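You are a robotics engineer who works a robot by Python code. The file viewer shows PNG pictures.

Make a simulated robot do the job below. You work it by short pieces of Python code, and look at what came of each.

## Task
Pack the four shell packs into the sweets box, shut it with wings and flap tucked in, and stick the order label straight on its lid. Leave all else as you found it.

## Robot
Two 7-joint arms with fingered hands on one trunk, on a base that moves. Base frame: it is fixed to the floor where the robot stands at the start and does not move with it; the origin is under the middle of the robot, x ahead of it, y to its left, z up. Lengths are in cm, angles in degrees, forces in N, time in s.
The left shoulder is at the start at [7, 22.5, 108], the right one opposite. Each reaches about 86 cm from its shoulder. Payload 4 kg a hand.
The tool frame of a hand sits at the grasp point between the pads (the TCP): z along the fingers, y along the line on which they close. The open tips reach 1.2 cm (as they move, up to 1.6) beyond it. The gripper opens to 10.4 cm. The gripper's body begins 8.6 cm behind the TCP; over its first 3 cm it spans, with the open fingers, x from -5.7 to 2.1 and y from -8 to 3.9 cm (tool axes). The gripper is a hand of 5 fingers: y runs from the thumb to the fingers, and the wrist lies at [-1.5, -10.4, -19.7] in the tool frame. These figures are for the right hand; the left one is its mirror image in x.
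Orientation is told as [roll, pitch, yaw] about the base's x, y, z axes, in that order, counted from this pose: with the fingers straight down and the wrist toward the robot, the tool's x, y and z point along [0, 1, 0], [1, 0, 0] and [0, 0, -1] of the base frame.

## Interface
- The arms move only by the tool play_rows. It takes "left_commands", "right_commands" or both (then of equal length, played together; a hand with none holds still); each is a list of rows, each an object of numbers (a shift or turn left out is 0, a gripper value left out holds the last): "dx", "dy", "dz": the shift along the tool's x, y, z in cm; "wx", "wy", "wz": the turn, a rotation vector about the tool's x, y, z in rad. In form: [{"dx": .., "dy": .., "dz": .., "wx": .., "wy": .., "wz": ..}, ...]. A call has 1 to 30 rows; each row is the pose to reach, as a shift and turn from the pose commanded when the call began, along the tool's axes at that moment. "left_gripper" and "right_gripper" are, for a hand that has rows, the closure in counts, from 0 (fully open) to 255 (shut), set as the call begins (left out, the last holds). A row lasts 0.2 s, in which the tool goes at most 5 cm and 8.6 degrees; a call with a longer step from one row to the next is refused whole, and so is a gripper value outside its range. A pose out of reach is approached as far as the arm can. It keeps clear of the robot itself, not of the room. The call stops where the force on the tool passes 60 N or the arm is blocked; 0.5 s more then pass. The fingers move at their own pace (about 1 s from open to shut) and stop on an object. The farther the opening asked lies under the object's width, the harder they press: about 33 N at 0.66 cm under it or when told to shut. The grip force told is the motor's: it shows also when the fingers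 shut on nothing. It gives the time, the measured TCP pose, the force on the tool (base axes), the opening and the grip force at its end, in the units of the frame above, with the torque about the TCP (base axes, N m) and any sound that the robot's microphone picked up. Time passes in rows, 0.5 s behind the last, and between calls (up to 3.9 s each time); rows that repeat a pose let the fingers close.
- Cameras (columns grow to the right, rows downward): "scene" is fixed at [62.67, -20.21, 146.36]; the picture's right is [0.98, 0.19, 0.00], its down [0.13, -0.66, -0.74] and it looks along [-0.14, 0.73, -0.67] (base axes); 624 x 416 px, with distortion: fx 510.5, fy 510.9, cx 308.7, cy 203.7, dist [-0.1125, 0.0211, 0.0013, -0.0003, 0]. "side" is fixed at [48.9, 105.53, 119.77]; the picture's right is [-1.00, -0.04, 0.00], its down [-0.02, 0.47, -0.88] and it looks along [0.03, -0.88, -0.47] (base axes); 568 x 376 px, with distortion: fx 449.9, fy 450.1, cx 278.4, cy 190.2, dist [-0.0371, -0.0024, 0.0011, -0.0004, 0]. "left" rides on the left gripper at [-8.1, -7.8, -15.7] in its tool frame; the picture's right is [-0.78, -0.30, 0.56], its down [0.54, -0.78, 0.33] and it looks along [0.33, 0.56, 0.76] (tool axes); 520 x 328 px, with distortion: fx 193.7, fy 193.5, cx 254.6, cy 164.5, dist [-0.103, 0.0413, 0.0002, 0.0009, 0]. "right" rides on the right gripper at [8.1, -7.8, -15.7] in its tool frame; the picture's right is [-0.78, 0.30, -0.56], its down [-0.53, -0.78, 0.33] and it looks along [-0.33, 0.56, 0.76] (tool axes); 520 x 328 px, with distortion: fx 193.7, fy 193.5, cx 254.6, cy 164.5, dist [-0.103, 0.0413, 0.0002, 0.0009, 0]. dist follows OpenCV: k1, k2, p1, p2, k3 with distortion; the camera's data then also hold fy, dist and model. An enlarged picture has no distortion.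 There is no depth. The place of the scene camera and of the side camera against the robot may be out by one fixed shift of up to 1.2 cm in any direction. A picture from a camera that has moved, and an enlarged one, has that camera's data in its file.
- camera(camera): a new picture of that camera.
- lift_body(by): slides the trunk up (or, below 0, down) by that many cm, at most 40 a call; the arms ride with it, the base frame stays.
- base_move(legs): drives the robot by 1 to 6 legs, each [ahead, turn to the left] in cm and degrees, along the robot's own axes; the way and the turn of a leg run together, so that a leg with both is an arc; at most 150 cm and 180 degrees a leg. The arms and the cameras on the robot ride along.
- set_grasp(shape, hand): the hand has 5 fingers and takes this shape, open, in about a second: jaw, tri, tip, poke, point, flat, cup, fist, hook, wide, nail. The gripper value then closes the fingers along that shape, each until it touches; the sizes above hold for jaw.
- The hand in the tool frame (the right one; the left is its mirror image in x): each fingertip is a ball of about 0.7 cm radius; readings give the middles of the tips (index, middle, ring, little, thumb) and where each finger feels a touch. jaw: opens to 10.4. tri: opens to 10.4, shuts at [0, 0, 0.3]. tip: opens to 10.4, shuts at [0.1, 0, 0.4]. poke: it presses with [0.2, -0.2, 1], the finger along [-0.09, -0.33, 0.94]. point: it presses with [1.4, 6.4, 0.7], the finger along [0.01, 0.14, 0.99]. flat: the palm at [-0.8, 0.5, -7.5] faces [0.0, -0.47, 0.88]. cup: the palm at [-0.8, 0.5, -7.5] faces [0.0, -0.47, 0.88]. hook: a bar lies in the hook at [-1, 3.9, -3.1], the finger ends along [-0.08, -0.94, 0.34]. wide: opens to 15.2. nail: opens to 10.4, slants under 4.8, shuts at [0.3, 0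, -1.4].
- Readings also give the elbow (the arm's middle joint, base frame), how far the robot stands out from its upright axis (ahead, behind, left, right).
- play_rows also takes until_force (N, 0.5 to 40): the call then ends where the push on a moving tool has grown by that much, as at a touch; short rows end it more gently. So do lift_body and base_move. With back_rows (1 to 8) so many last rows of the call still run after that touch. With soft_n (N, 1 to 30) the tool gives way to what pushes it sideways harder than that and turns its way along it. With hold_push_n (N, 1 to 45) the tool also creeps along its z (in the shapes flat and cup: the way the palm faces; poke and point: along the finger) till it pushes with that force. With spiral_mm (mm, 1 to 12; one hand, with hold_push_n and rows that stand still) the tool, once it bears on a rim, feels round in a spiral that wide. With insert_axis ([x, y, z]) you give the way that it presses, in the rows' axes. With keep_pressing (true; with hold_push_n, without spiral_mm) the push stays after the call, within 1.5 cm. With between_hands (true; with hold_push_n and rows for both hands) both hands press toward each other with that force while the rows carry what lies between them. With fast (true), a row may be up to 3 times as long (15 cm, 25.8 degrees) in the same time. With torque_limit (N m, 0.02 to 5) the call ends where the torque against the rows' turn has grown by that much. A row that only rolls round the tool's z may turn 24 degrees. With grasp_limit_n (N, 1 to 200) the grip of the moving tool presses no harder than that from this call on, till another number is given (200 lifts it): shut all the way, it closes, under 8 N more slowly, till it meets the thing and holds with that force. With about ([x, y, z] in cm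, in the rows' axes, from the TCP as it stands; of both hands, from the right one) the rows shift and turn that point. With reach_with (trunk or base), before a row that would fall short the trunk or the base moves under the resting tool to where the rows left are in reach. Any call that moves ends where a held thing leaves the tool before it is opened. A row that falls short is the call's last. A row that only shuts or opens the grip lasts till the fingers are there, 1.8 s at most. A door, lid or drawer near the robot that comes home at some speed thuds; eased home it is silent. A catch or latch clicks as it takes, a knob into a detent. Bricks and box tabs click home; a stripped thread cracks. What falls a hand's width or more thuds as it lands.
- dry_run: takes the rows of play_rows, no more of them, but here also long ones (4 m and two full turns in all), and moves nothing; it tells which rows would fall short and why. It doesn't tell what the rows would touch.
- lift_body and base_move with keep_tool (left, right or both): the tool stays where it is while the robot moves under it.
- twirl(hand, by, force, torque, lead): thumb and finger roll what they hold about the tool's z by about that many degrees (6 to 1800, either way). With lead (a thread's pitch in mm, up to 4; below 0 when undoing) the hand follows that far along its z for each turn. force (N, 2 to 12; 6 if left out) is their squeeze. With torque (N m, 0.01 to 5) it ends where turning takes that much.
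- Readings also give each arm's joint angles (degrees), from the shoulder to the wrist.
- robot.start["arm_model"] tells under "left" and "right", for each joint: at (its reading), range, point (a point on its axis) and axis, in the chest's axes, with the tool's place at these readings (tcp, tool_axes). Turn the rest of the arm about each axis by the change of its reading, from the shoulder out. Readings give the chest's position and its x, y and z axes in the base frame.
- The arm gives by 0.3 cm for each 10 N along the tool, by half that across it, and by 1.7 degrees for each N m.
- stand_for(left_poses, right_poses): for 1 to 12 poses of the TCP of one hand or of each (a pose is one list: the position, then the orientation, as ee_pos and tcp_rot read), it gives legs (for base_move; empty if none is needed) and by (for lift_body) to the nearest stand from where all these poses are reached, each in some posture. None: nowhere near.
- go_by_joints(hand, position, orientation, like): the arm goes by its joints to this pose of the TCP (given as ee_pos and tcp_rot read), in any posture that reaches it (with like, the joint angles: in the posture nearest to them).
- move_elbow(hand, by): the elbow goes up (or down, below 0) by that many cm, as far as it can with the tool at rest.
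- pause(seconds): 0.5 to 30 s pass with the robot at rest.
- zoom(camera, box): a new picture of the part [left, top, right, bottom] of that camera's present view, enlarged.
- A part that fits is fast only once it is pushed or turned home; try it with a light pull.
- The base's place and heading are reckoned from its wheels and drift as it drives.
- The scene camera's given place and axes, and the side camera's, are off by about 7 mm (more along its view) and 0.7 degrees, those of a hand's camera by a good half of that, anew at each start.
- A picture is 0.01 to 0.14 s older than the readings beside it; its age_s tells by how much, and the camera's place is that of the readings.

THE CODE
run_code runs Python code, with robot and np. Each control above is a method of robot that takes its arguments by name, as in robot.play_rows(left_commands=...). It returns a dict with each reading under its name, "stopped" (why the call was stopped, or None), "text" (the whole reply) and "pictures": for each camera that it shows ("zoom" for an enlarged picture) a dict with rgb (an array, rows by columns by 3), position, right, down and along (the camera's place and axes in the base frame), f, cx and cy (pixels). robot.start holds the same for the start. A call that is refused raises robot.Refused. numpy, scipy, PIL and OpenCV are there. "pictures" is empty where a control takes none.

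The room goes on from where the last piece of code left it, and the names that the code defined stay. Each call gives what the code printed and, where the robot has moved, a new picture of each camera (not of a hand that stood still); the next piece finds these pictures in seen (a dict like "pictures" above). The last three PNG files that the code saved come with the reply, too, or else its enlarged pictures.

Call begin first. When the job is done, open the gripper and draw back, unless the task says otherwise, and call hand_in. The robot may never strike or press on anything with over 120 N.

Request:
begin()

```text
The code runs in /workdir/runs/start0.
time: 0.0
left_ee_pos: [37.36, 39.91, 102.67]
left_tcp_rot: [0.1, 0.0, 0.1]
left_wrist_force: [0.4, 0.2, 0.1]
left_torque: [0.03, -0.03, 0.0]
left_width: 10.35
left_grip_force: 0.0
left_shape: jaw
left_fingertips: [[-0.62, 5.82, 0.34], [1.08, 5.84, 0.45], [2.82, 5.94, 0.02], [4.32, 5.67, -1.92], [0.0, -5.94, 0.24]]
left_joint angles: [-3.0, 76.5, 45.5, 129.4, 84.9, -100.0, 29.8]
left_elbow: [7.93, 55.0, 101.73]
right_ee_pos: [58.06, 0.23, 98.61]
right_tcp_rot: [0.0, 0.1, -0.1]
right_wrist_force: [0.1, 0.2, -0.7]
right_torque: [-0.01, 0.01, 0.01]
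right_width: 10.36
right_grip_force: 0.1
right_shape: jaw
right_fingertips: [[0.67, 5.77, 0.33], [-1.12, 5.91, 0.46], [-2.84, 5.96, -0.01], [-4.31, 5.67, -1.9], [-0.04, -5.98, 0.21]]
right_joint angles: [90.3, 15.8, -72.2, 93.1, -125.0, 97.0, -110.6]
right_elbow: [39.44, -29.85, 108.7]
trunk travel left (down, up): [-57.5, 36.5]
robot x, y, heading: [0.15, 0.09, -0.1]
stands out: [65.7, 27.0, 62.1, 36.5]
chest position: [-0.02, -0.06, 107.97]
chest axes: [[1.0, 0.0, -0.0002], [0.0, 1.0, -0.0002], [0.0002, 0.0002, 1.0]]
at 0 s; pictures: scene, right, left, side
```

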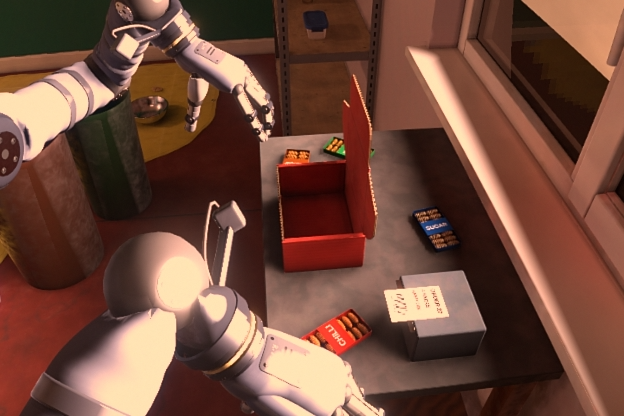

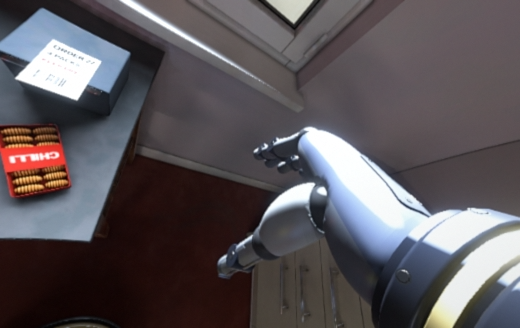

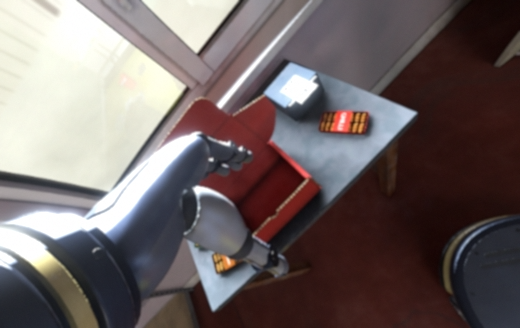

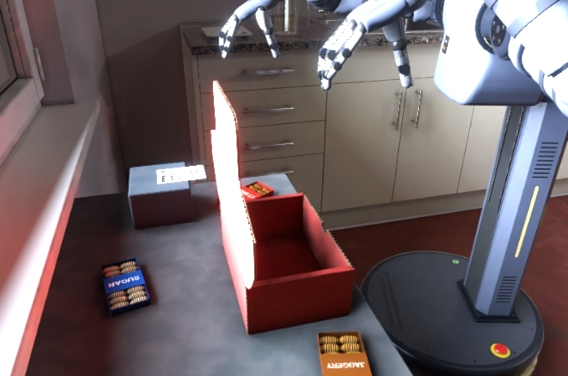

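```python
import numpy as np, cv2
from PIL import Image
print({k:(v if k!='pictures' else None) for k,v in robot.start.items() if k not in('text',)})
for c,p in robot.start['pictures'].items(): print(c,{k:v for k,v in p.items() if k!='rgb'})
a=robot.zoom(camera='scene',box=[250,60,430,290])
b=robot.zoom(camera='side',box=[180,70,400,376])
c=robot.zoom(camera='scene',box=[290,250,510,390])
```

```text
{'stopped': None, 'time': 0.0, 'left_ee_pos': [37.36, 39.91, 102.67], 'left_tcp_rot': [0.1, 0.0, 0.1], 'left_wrist_force': [0.4, 0.2, 0.1], 'left_torque': [0.03, -0.03, 0.0], 'left_width': 10.35, 'left_grip_force': 0.0, 'left_shape': 'jaw', 'left_fingertips': [[-0.62, 5.82, 0.34], [1.08, 5.84, 0.45], [2.82, 5.94, 0.02], [4.32, 5.67, -1.92], [0.0, -5.94, 0.24]], 'left_joint angles': [-3.0, 76.5, 45.5, 129.4, 84.9, -100.0, 29.8], 'left_elbow': [7.93, 55.0, 101.73], 'right_ee_pos': [58.06, 0.23, 98.61], 'right_tcp_rot': [0.0, 0.1, -0.1], 'right_wrist_force': [0.1, 0.2, -0.7], 'right_torque': [-0.01, 0.01, 0.01], 'right_width': 10.36, 'right_grip_force': 0.1, 'right_shape': 'jaw', 'right_fingertips': [[0.67, 5.77, 0.33], [-1.12, 5.91, 0.46], [-2.84, 5.96, -0.01], [-4.31, 5.67, -1.9], [-0.04, -5.98, 0.21]], 'right_joint angles': [90.3, 15.8, -72.2, 93.1, -125.0, 97.0, -110.6], 'right_elbow': [39.44, -29.85, 108.7], 'trunk travel left (down, up)': [-57.5, 36.5], 'robot x, y, heading': [0.15, 0.09, -0.1], 'stands out': [65.7, 27.0, 62.1, 36.5], 'chest position': [-0.02, -0.06, 107.97], 'chest axes': [[1.0, 0.0, -0.0002], [0.0, 1.0, -0.0002], [0.0002, 0.0002, 1.0]], 'pictures': None, 'arm_model': {'left': {'at': [-3.05, 76.5, 45.46, 129.44, 84.91, -100.04, 29.77], 'range': [[-66.0, 170.0], [-23.0, 147.0], [-147.0, 147.0], [2.0, 144.0], [-164.0, 164.0], [-115.0, 115.0], [-172.0, 172.0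]], 'point': [[6.98, 15.48, 0.01], [6.98, 22.48, 0.01], [6.86, 32.11, -2.29], [8.05, 54.9, -6.37], [14.69, 51.76, 0.59], [26.86, 41.45, 14.37], [30.17, 41.45, 9.98]], 'axis': [[0.0, -1.0, -0.0002], [0.9986, 0.0, -0.0531], [0.0124, -0.9724, 0.233], [0.6755, -0.1636, -0.719], [-0.5773, 0.4893, -0.6537], [-0.397, -0.8678, -0.299], [-0.602, 0.0003, 0.7985]], 'slides': [False, False, False, False, False, False, False], 'tcp': [37.31, 39.94, -5.35], 'tool_axes': [[0.0005, 1.0, 0.0], [1.0, -0.0005, 0.0002], [0.0002, 0.0, -1.0]]}, 'right': {'at': [90.29, 15.84, -72.17, 93.1, -124.99, 96.96, -110.59], 'range': [[-66.0, 170.0], [-23.0, 147.0], [-147.0, 147.0], [2.0, 144.0], [-164.0, 164.0], [-115.0, 115.0], [-172.0, 172.0]], 'point': [[6.98, -15.52, 0.0], [6.98, -22.52, 0.0], [16.51, -25.22, 0.05], [39.25, -29.7, 0.78], [43.24, -20.93, 3.87], [47.58, -1.34, 10.35], [50.89, -1.34, 5.95]], 'axis': [[0.0, -1.0, -0.0002], [0.0052, 0.0002, -1.0], [0.962, -0.273, 0.005], [-0.0886, -0.2948, 0.9514], [0.2058, 0.9292, 0.3071], [-0.7476, 0.3518, -0.5633], [0.6019, 0.0002, -0.7986]], 'slides': [False, False, False, False, False, False, False], 'tcp': [58.02, 0.17, -9.38], 'tool_axes': [[-0.0001, 1.0, 0.0002], [1.0, 0.0001, 0.0001], [0.0001, 0.0002, -1.0]]}}}
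scene {'position': array([ 62.67, -20.21, 146.36]), 'right': array([0.9811, 0.1934, 0.    ]), 'down': array([ 0.1292, -0.6555, -0.7441]), 'along': array([-0.1439,  0.73  , -0.6681]), 'f': 510.5, 'cx': 308.7, 'cy': 203.7, 'fy': 510.9, 'dist': array([-0.1125,  0.0211,  0.0013, -0.0003,  0.    ]), 'model': 'radial', 'age_s': 0.094}
right {'position': array([ 50.31,   8.27, 114.32]), 'right': array([ 0.2951, -0.777 ,  0.556 ]), 'down': array([-0.777 , -0.5339, -0.3336]), 'along': array([ 0.556 , -0.3336, -0.7613]), 'f': 193.7, 'cx': 254.6, 'cy': 164.5, 'fy': 193.5, 'dist': array([-0.103 ,  0.0413,  0.0002,  0.0009,  0.    ]), 'model': 'radial', 'age_s': 0.032}
left {'position': array([ 29.47,  31.75, 118.39]), 'right': array([-0.2948, -0.7762, -0.5574]), 'down': array([-0.7768,  0.5344, -0.3333]), 'along': array([ 0.5565,  0.3348, -0.7605]), 'f': 193.7, 'cx': 254.6, 'cy': 164.5, 'fy': 193.5, 'dist': array([-0.103 ,  0.0413,  0.0002,  0.0009,  0.    ]), 'model': 'radial', 'age_s': 0.047}
side {'position': array([ 48.9 , 105.53, 119.77]), 'right': array([-0.9994, -0.0353,  0.    ]), 'down': array([-0.0165,  0.4679, -0.8836]), 'along': array([ 0.0312, -0.8831, -0.4682]), 'f': 449.9, 'cx': 278.4, 'cy': 190.2, 'fy': 450.1, 'dist': array([-0.0371, -0.0024,  0.0011, -0.0004,  0.    ]), 'model': 'radial', 'age_s': 0.089}
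at 0 s; pictures: 002_zoom.png, 003_zoom.png, 004_zoom.png
```

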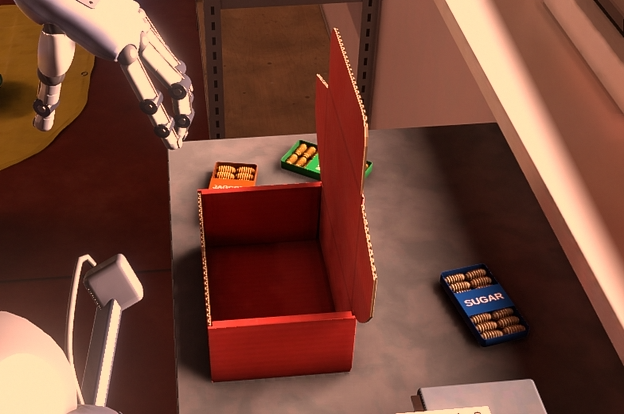

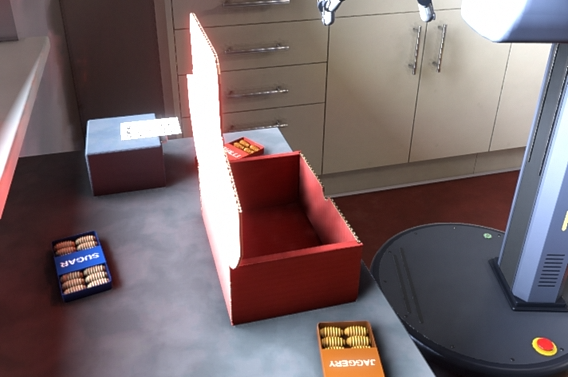

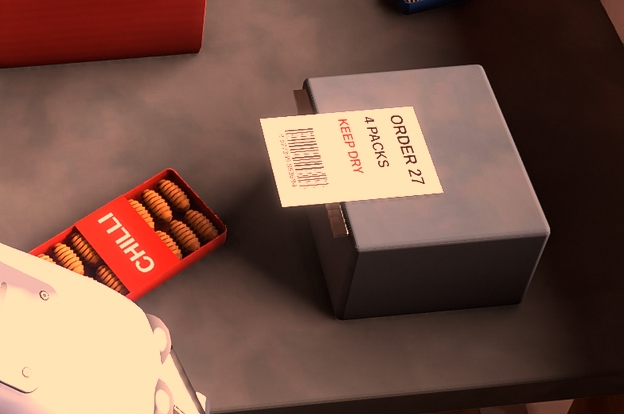

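```python
import numpy as np, cv2
from PIL import Image, ImageDraw
from scipy.spatial.transform import Rotation as Rot
def K(p): return np.array([[p['f'],0,p['cx']],[0,p.get('fy',p['f']),p['cy']],[0,0,1.]])
def D(p):
    d=p.get('dist',None)
    return np.zeros(5) if d is None else np.array(d,float)
def ray(p,u,v):
    n=cv2.undistortPointsIter(np.array([[[u,v]]],float),K(p),D(p),None,None,(3,100,1e-9))[0,0]
    d=n[0]*np.array(p['right'])+n[1]*np.array(p['down'])+np.array(p['along'])
    return np.array(p['position'],float),d/np.linalg.norm(d)
def onz(p,u,v,z):
    o,d=ray(p,u,v); return o+d*(z-o[2])/d[2]
def onplane(p,u,v,pt,n):
    o,d=ray(p,u,v); n=np.array(n,float); return o+d*((np.array(pt)-o)@n)/(d@n)
def tri(*obs):
    A=np.zeros((3,3));b=np.zeros(3);R=[]
    for p,u,v in obs:
        o,d=ray(p,u,v);M=np.eye(3)-np.outer(d,d);A+=M;b+=M@o;R.append((o,M))
    x=np.linalg.solve(A,b)
    return x.round(2),[round(float(np.linalg.norm(M@(x-o))),2) for o,M in R]
def proj(p,X):
    X=np.atleast_2d(np.array(X,float))-np.array(p['position'])
    C=np.c_[X@np.array(p['right']),X@np.array(p['down']),X@np.array(p['along'])]
    return cv2.projectPoints(C,np.zeros(3),np.zeros(3),K(p),D(p))[0][:,0]
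def save(p,name,s=2,box=None,gamma=1.0,pts=None):
    im=p['rgb'] if isinstance(p,dict) else p
    im=np.asarray(im).astype(np.uint8)
    if gamma!=1: im=(255*(im/255.)**gamma).astype(np.uint8)
    I=Image.fromarray(im)
    if box is None: box=(0,0,I.width,I.height)
    I=I.crop(box); I=I.resize((int(I.width*s),int(I.height*s)),Image.BICUBIC)
    if pts is not None:
        d=ImageDraw.Draw(I)
        for u,v in pts:
            x=(u+.5-box[0])*s;y=(v+.5-box[1])*s
            d.ellipse([x-2,y-2,x+2,y+2],outline=(0,255,255))
    I.save(name)
def Z(cam,box):
    return robot.zoom(camera=cam,box=list(box))['pictures']['zoom']
S0=robot.start['pictures']
za=a['pictures']['zoom'];zb=b['pictures']['zoom'];zc=c['pictures']['zoom']
print({k:v for k,v in za.items() if k!='rgb'})
z1=Z('scene',[265,170,395,280]); z2=Z('side',[205,185,375,345]); z3=Z('scene',[320,65,400,185])
save(z1,'a.png',1.5,gamma=.7);save(z2,'b.png',1.5,gamma=.7);save(z3,'c.png',1.5,gamma=.7)
```

```text
{'position': array([ 62.67, -20.21, 146.36]), 'right': array([0.9811, 0.1934, 0.    ]), 'down': array([ 0.1292, -0.6555, -0.7441]), 'along': array([-0.1439,  0.73  , -0.6681]), 'f': 906.6, 'cx': 255.1, 'cy': 259.3, 'age_s': 0.094}
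at 0 s; pictures: a.png, b.png, c.png
```

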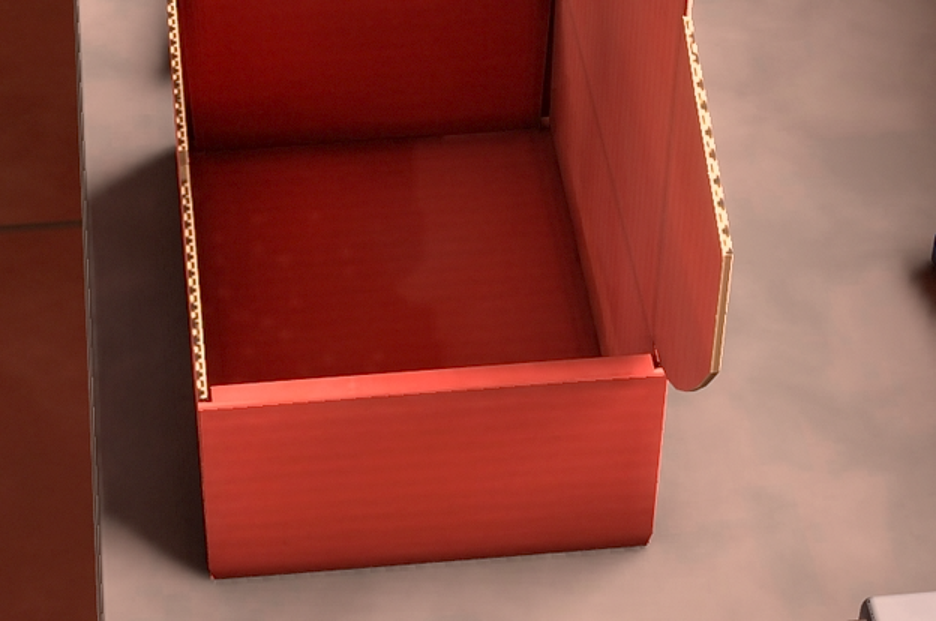

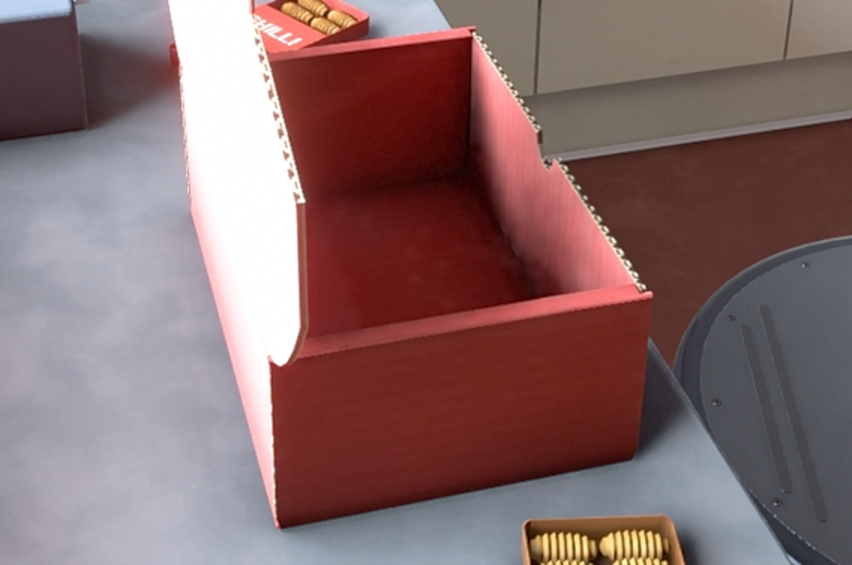

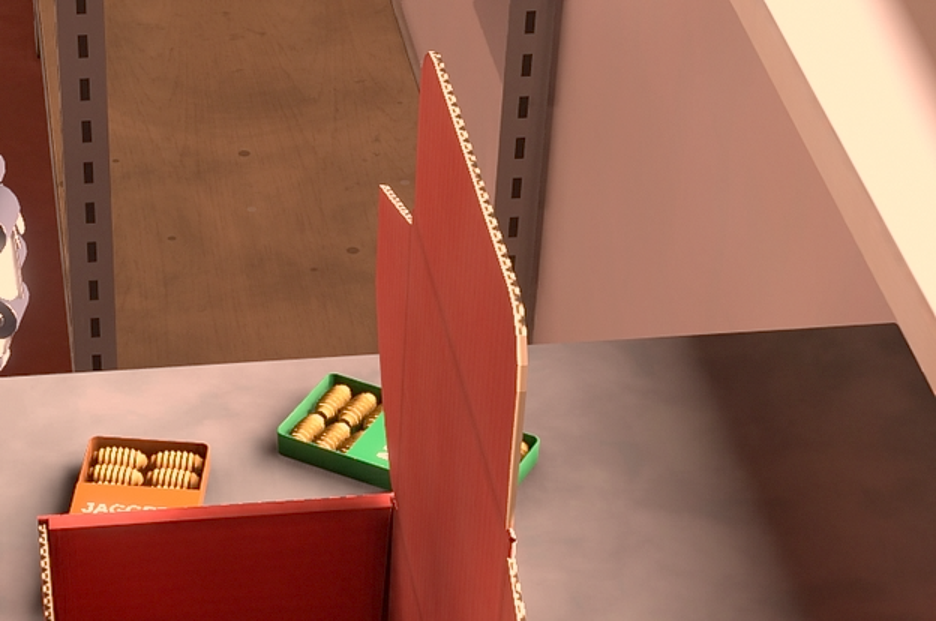

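```python
def s(u,v,k=1.5): return ((u+.5)/k-.5,(v+.5)/k-.5)
print('FR top',tri((z1,*s(198,405)),(z2,*s(476,27))))
print('FL top',tri((z3,*s(38,517)),(z2,*s(652,295))))
print('BL top',tri((z3,*s(396,492)),(z2,*s(274,360))))
print('flap top L',tri((z3,*s(432,52)),(zb,215,50)), )
print('wing top L',tri((z3,*s(383,185)),(z2,*s(301,203))))
print('jaggery',tri((z3,*s(90,437)),(zb,383,376)))
print('sugar',tri((za,440,270),(zb,112,282)),tri((za,527,331),(zb,53,243)),tri((za,482,345),(zb,96,232)))
for z in (72,73,74,75,76):
  print(z,onz(z1,*s(210,578),z).round(1),onz(z1,*s(650,545),z).round(1),onz(z2,*s(634,458),z).round(1),onz(z2,*s(278,527),z).round(1))
print('label',tri((zc,260,119),(zb,181,133)),tri((zc,281,207),(zb,177,117)),tri((zc,443,193),(zb,121,123)),tri((zc,412,107),(zb,122,140)))
```

```text
FR top (array([46.74, 37.95, 83.59]), [0.14, 0.14])
FL top (array([40.61, 58.6 , 83.6 ]), [0.13, 0.13])
BL top (array([54.19, 62.87, 83.7 ]), [0.06, 0.06])
flap top L (array([ 55.05,  59.27, 104.82]), [0.26, 0.26])
wing top L (array([52.45, 68.48, 94.17]), [0.14, 0.14])
jaggery (array([39.72, 71.09, 78.49]), [0.17, 0.17])
sugar (array([68.58, 57.97, 76.88]), [0.02, 0.02]) (array([78.21, 50.63, 76.46]), [0.1, 0.1]) (array([73.59, 47.87, 76.24]), [0.11, 0.11])
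72 [45.9 40.9 72. ] [60.3 45.3 72. ] [40.1 54.8 72. ] [54.8 59.2 72. ]
73 [46.1 40.1 73. ] [60.3 44.4 73. ] [40.3 55.8 73. ] [54.7 60.1 73. ]
74 [46.3 39.3 74. ] [60.3 43.5 74. ] [40.5 56.9 74. ] [54.6 61.1 74. ]
75 [46.6 38.5 75. ] [60.4 42.6 75. ] [40.7 58.  75. ] [54.5 62.1 75. ]
76 [46.8 37.6 76. ] [60.4 41.7 76. ] [40.9 59.  76. ] [54.3 63.1 76. ]
label (array([64.73, 31.53, 82.79]), [0.18, 0.18]) (array([66.37, 25.79, 82.78]), [0.21, 0.21]) (array([74.83, 28.38, 82.79]), [0.11, 0.11]) (array([73.13, 34.1 , 82.76]), [0.09, 0.09])
at 0 s; pictures: none, as the robot has not moved
```

```python
sc=S0['scene'];sd=S0['side']
ZT=75.6
for n,(u,v) in dict(tFL=(260,138),tBL=(443,128),tBR=(563,375),tF=(267,325),tR=(360,396)).items(): print(n,onz(sc,u,v,ZT).round(1))
print('side table',onz(sd,291,173,ZT).round(1),onz(sd,415,374,ZT).round(1))
for n,(u,v) in dict(brown=(55,287),brown2=(103,255),green=(120,220),green2=(152,200),shelf=(283,134)).items(): print(n,onz(sc,u,v,0).round(1))
print('sill',tri((sc,405,47),(sd,0,330)))
print('base',[onz(sd,u,v,12).round(1) for u,v in [(362,285),(420,251),(545,335)]])
save(sc,'a.png',2,gamma=.7);save(sd,'b.png',2,gamma=.8);save(S0['left'],'c.png',2.4,gamma=.7)
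```

```text
tFL [31.2 78.3 75.6]
tBL [75.1 91.6 75.6]
tBR [94.  25.7 75.6]
tF [46.5 26.4 75.6]
tR [63.1 16.9 75.6]
side table [49.3 13.8 75.6] [33.9 68.3 75.6]
brown [-52.7  76.    0. ]
brown2 [-42.3  94.6   0. ]
green [-44.8 114.4   0. ]
green2 [-36.6 128.9   0. ]
shelf [  8.1 189.1   0. ]
sill (array([64.52, 86.6 , 99.46]), [1.72, 1.72])
base [array([ 22.8, -24.7,  12. ]), array([ -3.7, -46.8,  12. ]), array([-33.3,  -1.4,  12. ])]
at 0 s; pictures: a.png, b.png, c.png
```

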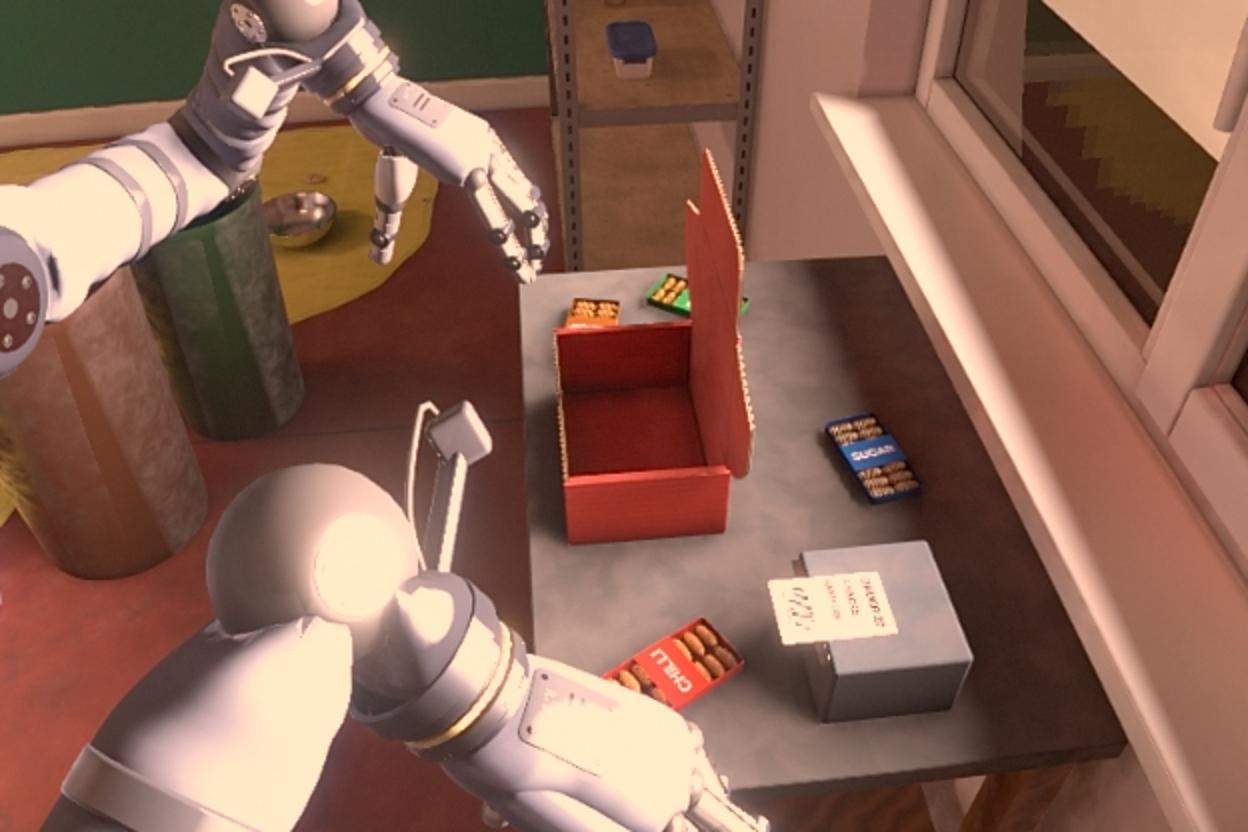

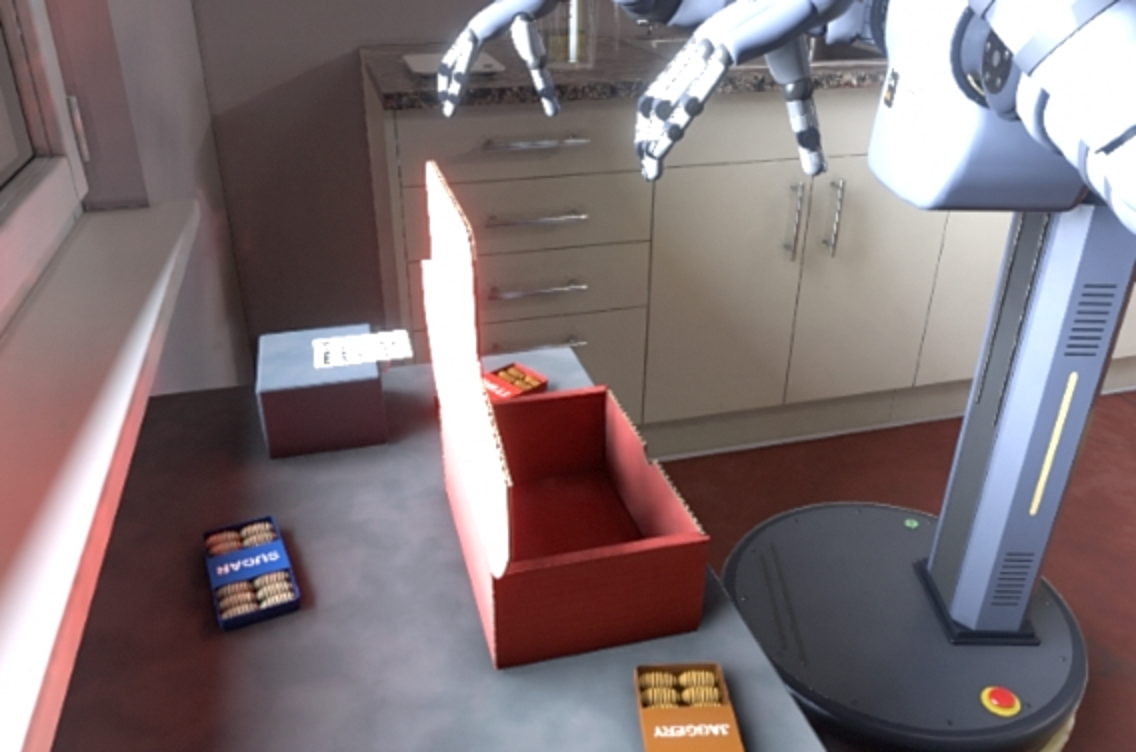

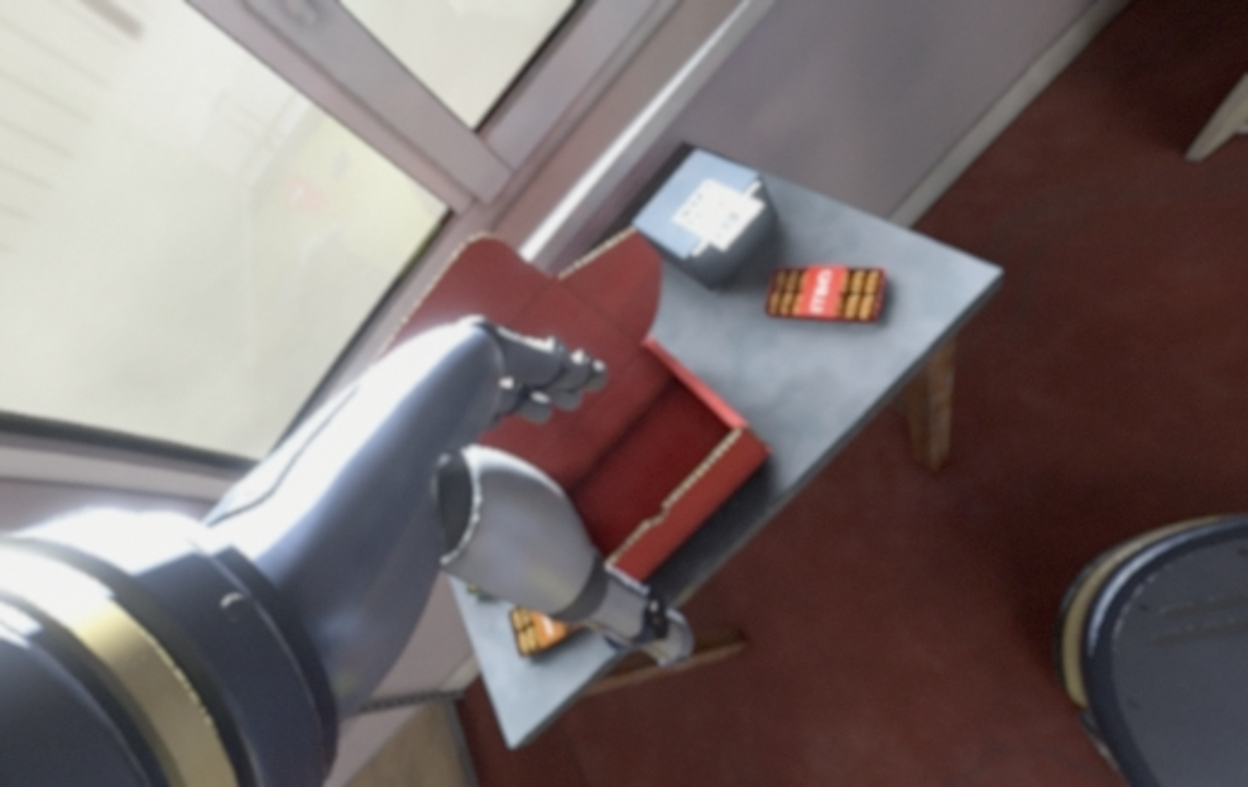

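```python
R0=np.array([[0,1,0],[1,0,0],[0,0,-1.]]).T
def rpy2R(r): return Rot.from_euler('xyz',r,degrees=True).as_matrix()@R0
def R2rpy(R): return Rot.from_matrix(R@R0.T).as_euler('xyz',degrees=True)
ST=dict(robot.start)
def upd(r):
    for k,v in r.items():
        if k not in('pictures','text'): ST[k]=v
    for k in list(ST):
        if 'touch' in k and k not in r: ST.pop(k)
    ST['text']=r.get('text'); return r
def pose(h): return np.array(ST[h+'_ee_pos'],float),rpy2R(ST[h+'_tcp_rot'])
def interp(p0,Ra,p1,Rb,n):
    rv=Rot.from_matrix(Ra.T@Rb).as_rotvec()
    return [(p0+(p1-p0)*k/n,Ra@Rot.from_rotvec(rv*k/n).as_matrix()) for k in range(1,n+1)]
def nsteps(p0,Ra,p1,Rb,step,ang):
    return max(1,int(np.ceil(max(np.linalg.norm(p1-p0)/step,np.degrees(Rot.from_matrix(Ra.T@Rb).magnitude())/ang))))
def torows(base,path):
    p0,Ra=base;rows=[]
    for p,R in path:
        d=Ra.T@(p-p0);w=Rot.from_matrix(Ra.T@R).as_rotvec()
        rows.append(dict(dx=float(d[0]),dy=float(d[1]),dz=float(d[2]),wx=float(w[0]),wy=float(w[1]),wz=float(w[2])))
    return rows
# sill line: intersection of two view planes
def vplane(p,a,b):
    o,d1=ray(p,*a);_,d2=ray(p,*b);n=np.cross(d1,d2);return o,n/np.linalg.norm(n)
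o,n=vplane(sd,(98,101),(20,376))
print('sill',onplane(sc,406,48,o,n).round(1),onplane(sc,600,370,o,n).round(1))
r=upd(robot.lift_body(by=15))
print(r['text'])
```

```text
sill [ 63.4 104.3  90.2] [88.1 12.2 98.3]
time: 2.6
left_ee_pos: [37.38, 39.98, 117.58]
left_tcp_rot: [0.1, 0.0, 0.1]
left_wrist_force: [-0.7, -0.1, 0.1]
left_torque: [0.0, 0.01, 0.02]
left_width: 10.35
left_grip_force: 0.1
left_shape: jaw
left_fingertips: [[-0.62, 5.82, 0.34], [1.08, 5.84, 0.45], [2.82, 5.94, 0.02], [4.32, 5.67, -1.92], [0.0, -5.94, 0.24]]
left_joint angles: [-2.9, 76.6, 45.3, 129.4, 85.0, -99.9, 29.9]
left_elbow: [8.38, 54.57, 116.7]
right_ee_pos: [58.14, 0.1, 113.54]
right_tcp_rot: [0.0, 0.1, -0.1]
right_wrist_force: [0.0, -1.0, 0.2]
right_torque: [0.0, 0.01, -0.02]
right_width: 10.36
right_grip_force: 0.1
right_shape: jaw
right_fingertips: [[0.67, 5.77, 0.33], [-1.12, 5.91, 0.46], [-2.84, 5.96, -0.01], [-4.31, 5.67, -1.9], [-0.04, -5.98, 0.21]]
right_joint angles: [90.3, 15.8, -72.1, 93.1, -125.0, 97.0, -110.7]
right_elbow: [39.25, -29.61, 123.86]
trunk travel left (down, up): [-72.5, 21.5]
robot x, y, heading: [0.15, 0.09, -0.1]
stands out: [65.7, 27.0, 62.2, 36.5]
chest position: [0.15, -0.03, 122.81]
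chest axes: [[1.0, 0.0, -0.0004], [0.0, 1.0, -0.0002], [0.0004, 0.0002, 1.0]]
at 3 s; pictures: scene, right, left, side
```

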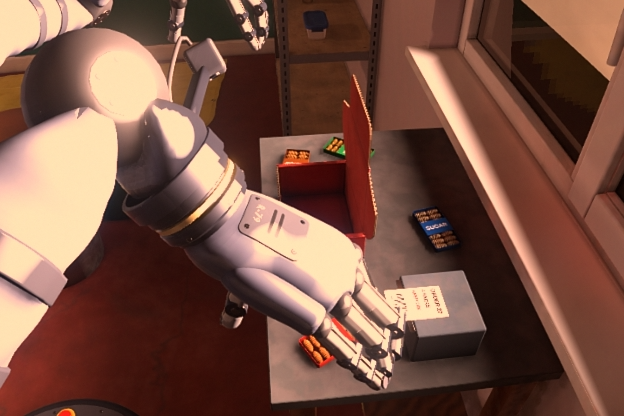

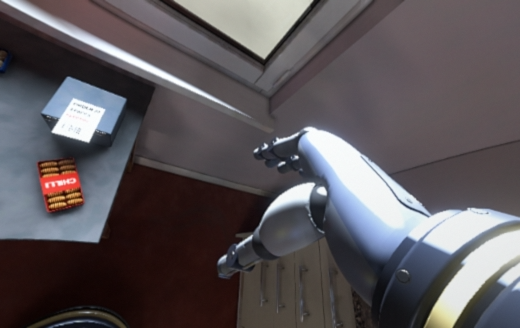

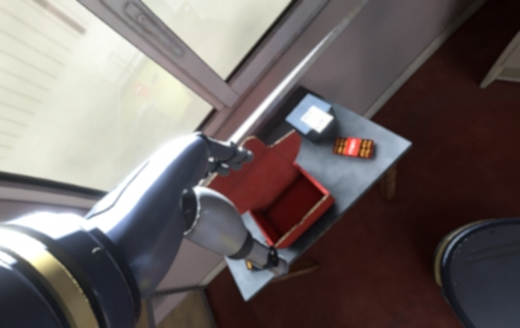

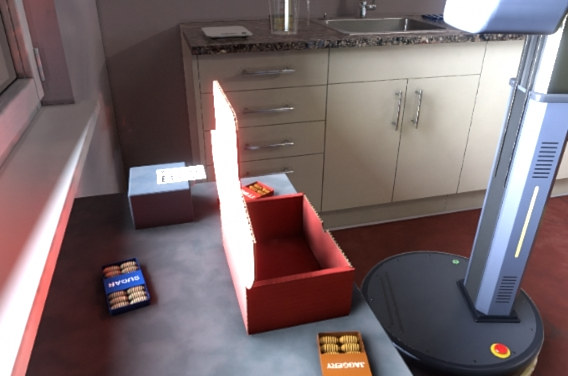

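```python
CMD={}
def cur(h):
    p,R=pose(h)
    if h in CMD:
        pc,Rc=CMD[h]
        if np.linalg.norm(pc-p)<0.35 and np.degrees(Rot.from_matrix(Rc.T@R).magnitude())<1.5: return pc,Rc
    return p,R
def brief(hs=('left','right')):
    for h in hs:
        print(h[0].upper(),'p',ST[h+'_ee_pos'],'rpy',ST[h+'_tcp_rot'],'F',ST[h+'_wrist_force'],'w',ST[h+'_width'],'g',ST[h+'_grip_force'],'q',ST[h+'_joint angles'],{k:v for k,v in ST.items() if k.startswith(h) and 'touch' in k})
    if ST.get('stopped'): print('STOPPED',ST['stopped'])
    for l in (ST.get('text') or '').split('\n'):
        if 'sound' in l or 'heard' in l or 'short' in l: print(l)
def mkpath(h,wps,step,ang):
    p,R=cur(h);path=[]
    for w in wps:
        p1=np.array(w[0],float);R1=R if w[1] is None else (w[1] if np.shape(w[1])==(3,3) else rpy2R(w[1]))
        path+=interp(p,R,p1,R1,nsteps(p,R,p1,R1,step,ang));p,R=p1,R1
    return path
def play(paths,grip={},quiet=False,**kw):
    n=max(len(v) for v in paths.values())
    paths={h:v+[v[-1]]*(n-len(v)) for h,v in paths.items()}
    for i in range(0,n,30):
        a={}
        for h,v in paths.items():
            a[h+'_commands']=torows(cur(h),v[i:i+30])
            if grip.get(h) is not None: a[h+'_gripper']=int(grip[h])
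        r=upd(robot.play_rows(**a,**kw))
        for h,v in paths.items():
            CMD[h]=v[i:i+30][-1]
            if r['stopped'] or kw.get('hold_push_n') or kw.get('soft_n'): CMD.pop(h)
        if r['stopped']: break
    if not quiet: brief(list(paths))
    return r
def go(h,*wps,step=3.0,ang=7.0,g=None,**kw):
    return play({h:mkpath(h,wps,step,ang)},{h:g},**kw)
def dry(h,*wps):
    r=robot.dry_run(**{h+'_commands':torows(cur(h),mkpath(h,wps,12,25)[:30])})
    return r['text']
print(dry('right',([40,-22,116],[0,0,0])))
go('right',([40,-22,116],[0,0,0]))
print(ST['stands out'],ST['right_elbow'])
```

```text
every row is in reach
right fingertips at the last pose, as now bent (base frame): [[45.7, -21.3, 115.7], [45.8, -23.0, 115.6], [45.8, -24.7, 116.0], [45.6, -26.2, 117.9], [34.0, -22.0, 115.8]]
R p [39.8, -22.13, 116.0] rpy [0.0, 0.1, -0.1] F [1.0, 0.2, -0.5] w 10.39 g 0.0 q [92.3, 64.7, -58.8, 139.4, -99.9, 100.1, -110.1] {}
[47.5, 27.0, 62.2, 58.5] [22.71, -51.57, 124.0]
at 6 s; pictures: scene, right, side
```

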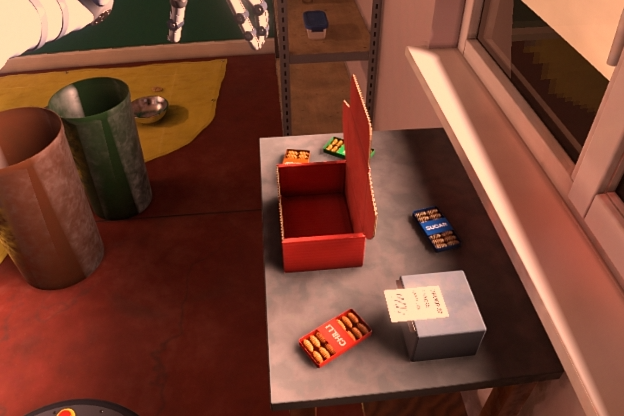

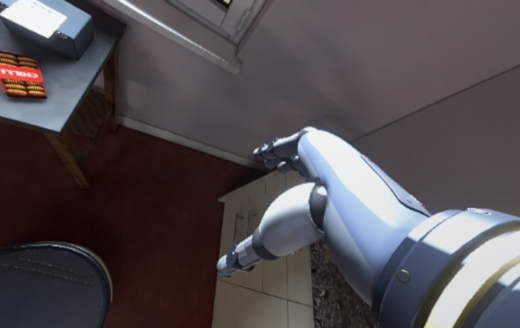

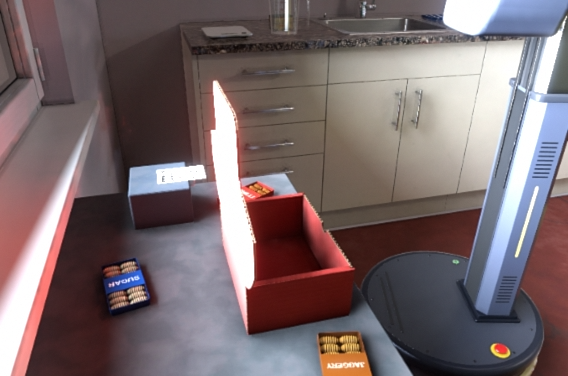

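```python
REF=dict(seen)
zch=Z('scene',[285,300,389,370]); zsu=Z('scene',[385,195,489,265]); zja=Z('scene',[275,120,379,190])
zsu2=Z('side',[80,252,175,315]); zja2=Z('side',[300,313,395,376]); zch2=Z('side',[220,160,315,223])
def mosaic(ims,name,cols=2,gamma=.8,s=1.0):
    ims=[np.asarray(i['rgb'] if isinstance(i,dict) else i) for i in ims]
    H=max(i.shape[0] for i in ims);W=max(i.shape[1] for i in ims)
    rows=(len(ims)+cols-1)//cols
    M=np.zeros((H*rows,W*cols,3),np.uint8)
    for k,i in enumerate(ims): M[k//cols*H:k//cols*H+i.shape[0],k%cols*W:k%cols*W+i.shape[1]]=i
    save(M,name,s,gamma=gamma); return W,H
print(mosaic([zch,zch2],'a.png'),mosaic([zsu,zsu2],'b.png'),mosaic([zja,zja2],'c.png'))
```

```text
(624, 414) (624, 414) (624, 414)
at 6 s; pictures: a.png, b.png, c.png
```

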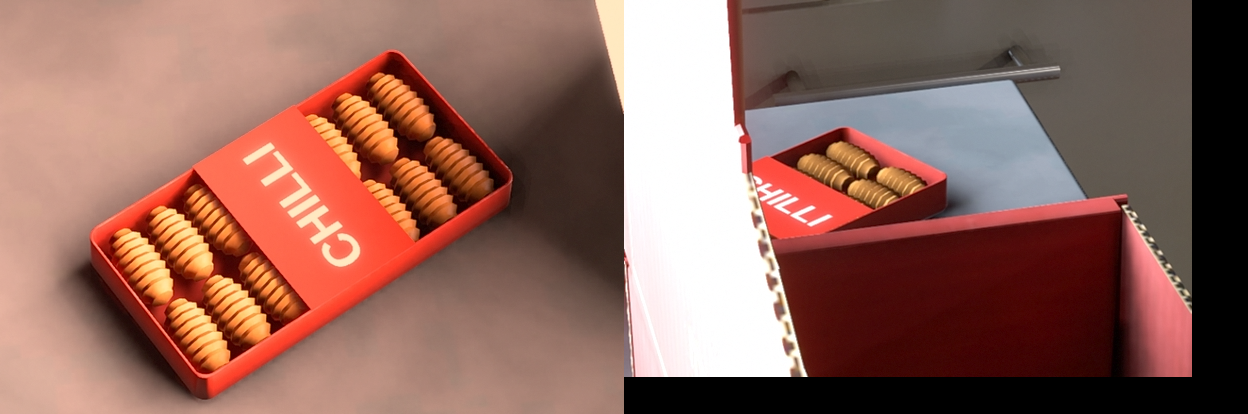

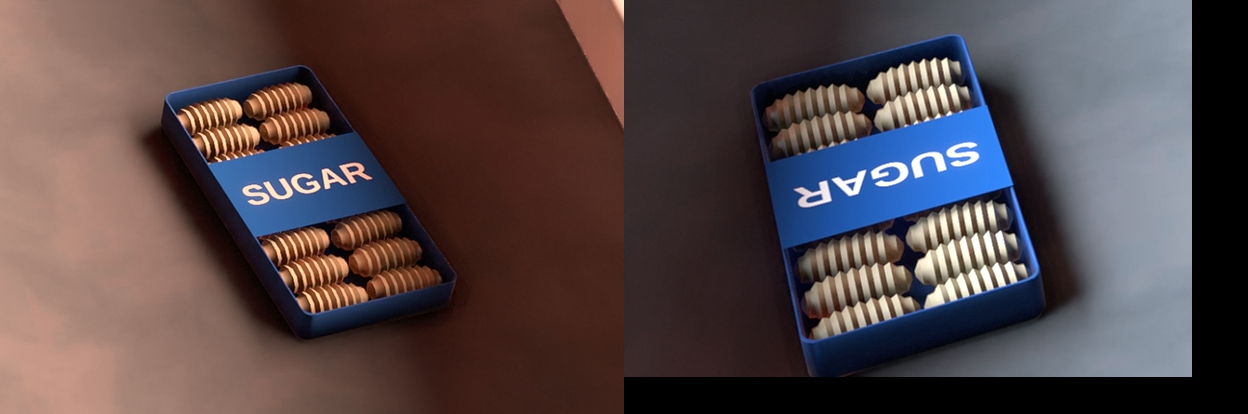

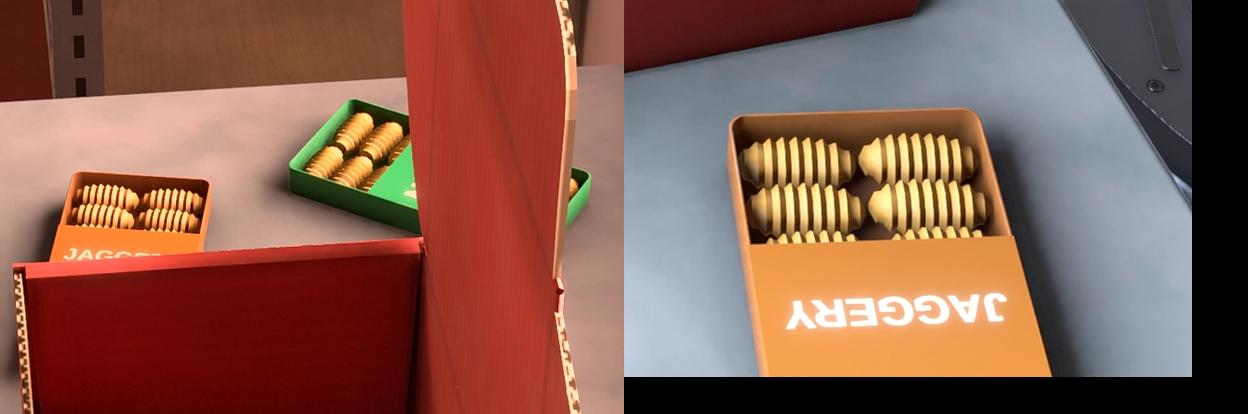

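```python
W=624
print('chilli',tri((zch,88,236),(zch2,950-W,175)),tri((zch,201,379),(zch2,844-W,125)))
print('sugar',tri((zsu,162,95),(zsu2,1042-W,279)),tri((zsu,306,64),(zsu2,805-W,346)),tri((zsu,459,277),(zsu2,750-W,87)),tri((zsu,306,317),(zsu2,962-W,33)))
zt=77.3
def rect(P):
    P=np.array(P)[:,:2];c=P.mean(0);e=[P[(i+1)%4]-P[i] for i in range(4)]
    print('c',c.round(2),'len',[round(float(np.linalg.norm(x)),2) for x in e],'ang',[round(float(np.degrees(np.arctan2(x[1],x[0]))),1) for x in e])
rect([onz(zch,u,v,zt) for u,v in [(87,236),(201,380),(516,177),(392,47)]])
rect([onz(zsu,u,v,zt) for u,v in [(162,95),(306,64),(459,277),(306,317)]])
print('height',[onz(zch,203,402,z).round(2) for z in (75.2,75.6)],onz(zch,201,378,zt))
print('green',[onz(zja,u,v,zt).round(1) for u,v in [(287,166),(349,97),(593,171)]])
print('jag',[onz(zja,u,v,zt).round(1) for u,v in [(73,170),(211,179)]],[onz(zja2,u-W,v,zt).round(1) for u,v in [(727,115),(977,107),(769,376),(1052,376)]])
r=upd(robot.base_move(legs=[[0,86],[36,0],[0,-69.3]]));CMD.clear()
print(r['text'])
```

```text
chilli (array([52.47, 23.87, 76.69]), [0.12, 0.12]) (array([56.34, 20.23, 76.71]), [0.18, 0.18])
sugar (array([68.65, 57.71, 76.76]), [0.03, 0.03]) (array([73.46, 60.2 , 76.82]), [0.0, 0.0]) (array([78.42, 50.74, 76.82]), [0.02, 0.02]) (array([73.63, 48.09, 76.73]), [0.04, 0.04])
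c [57.98 25.54] len [5.26, 10.72, 5.38, 10.66] ang [-43.8, 46.3, 136.9, -133.0]
c [73.44 53.62] len [5.46, 10.61, 5.52, 10.76] ang [28.0, -62.4, -150.4, 117.3]
height [array([56.19, 20.43, 75.2 ]), array([56.22, 20.2 , 75.6 ])] [56.20526457 19.8943848  77.3       ]
green [array([47.3, 74.8, 77.3]), array([48.9, 80. , 77.3]), array([59.1, 76.8, 77.3])]
jag [array([39.1, 72.9, 77.3]), array([44.5, 73.4, 77.3])] [array([45.5, 63.7, 77.3]), array([40.1, 63.2, 77.3]), array([44.9, 70.4, 77.3]), array([39.5, 70.2, 77.3])]
time: 14.8
left_ee_pos: [27.03, 84.17, 117.63]
left_tcp_rot: [0.0, 0.0, 16.1]
left_wrist_force: [0.9, 0.2, 0.0]
left_torque: [-0.02, 0.02, -0.02]
left_width: 10.35
left_grip_force: 0.0
left_shape: jaw
left_fingertips: [[-0.62, 5.82, 0.34], [1.08, 5.84, 0.45], [2.82, 5.94, 0.02], [4.32, 5.67, -1.92], [0.0, -5.94, 0.24]]
left_joint angles: [-2.5, 77.3, 45.4, 128.9, 85.6, -100.1, 29.9]
left_elbow: [-5.16, 90.62, 116.45]
right_ee_pos: [46.75, 25.19, 116.01]
right_tcp_rot: [0.0, 0.0, 16.2]
right_wrist_force: [-0.7, 0.8, -0.3]
right_torque: [0.0, 0.01, -0.02]
right_width: 10.39
right_grip_force: 0.0
right_shape: jaw
right_fingertips: [[0.67, 5.77, 0.33], [-1.12, 5.91, 0.46], [-2.84, 5.96, -0.01], [-4.31, 5.67, -1.9], [-0.04, -5.98, 0.21]]
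right_joint angles: [92.3, 64.5, -58.7, 139.3, -99.8, 100.3, -110.1]
right_elbow: [38.33, -7.88, 124.13]
trunk travel left (down, up): [-72.0, 22.0]
robot x, y, heading: [2.64, 35.6, 16.6]
stands out: [47.5, 27.0, 62.2, 58.4]
chest position: [2.3, 35.42, 122.48]
chest axes: [[0.9604, 0.2785, -0.0002], [-0.2785, 0.9604, -0.0005], [0.0, 0.0005, 1.0]]
at 15 s; pictures: scene, right, left, side
```

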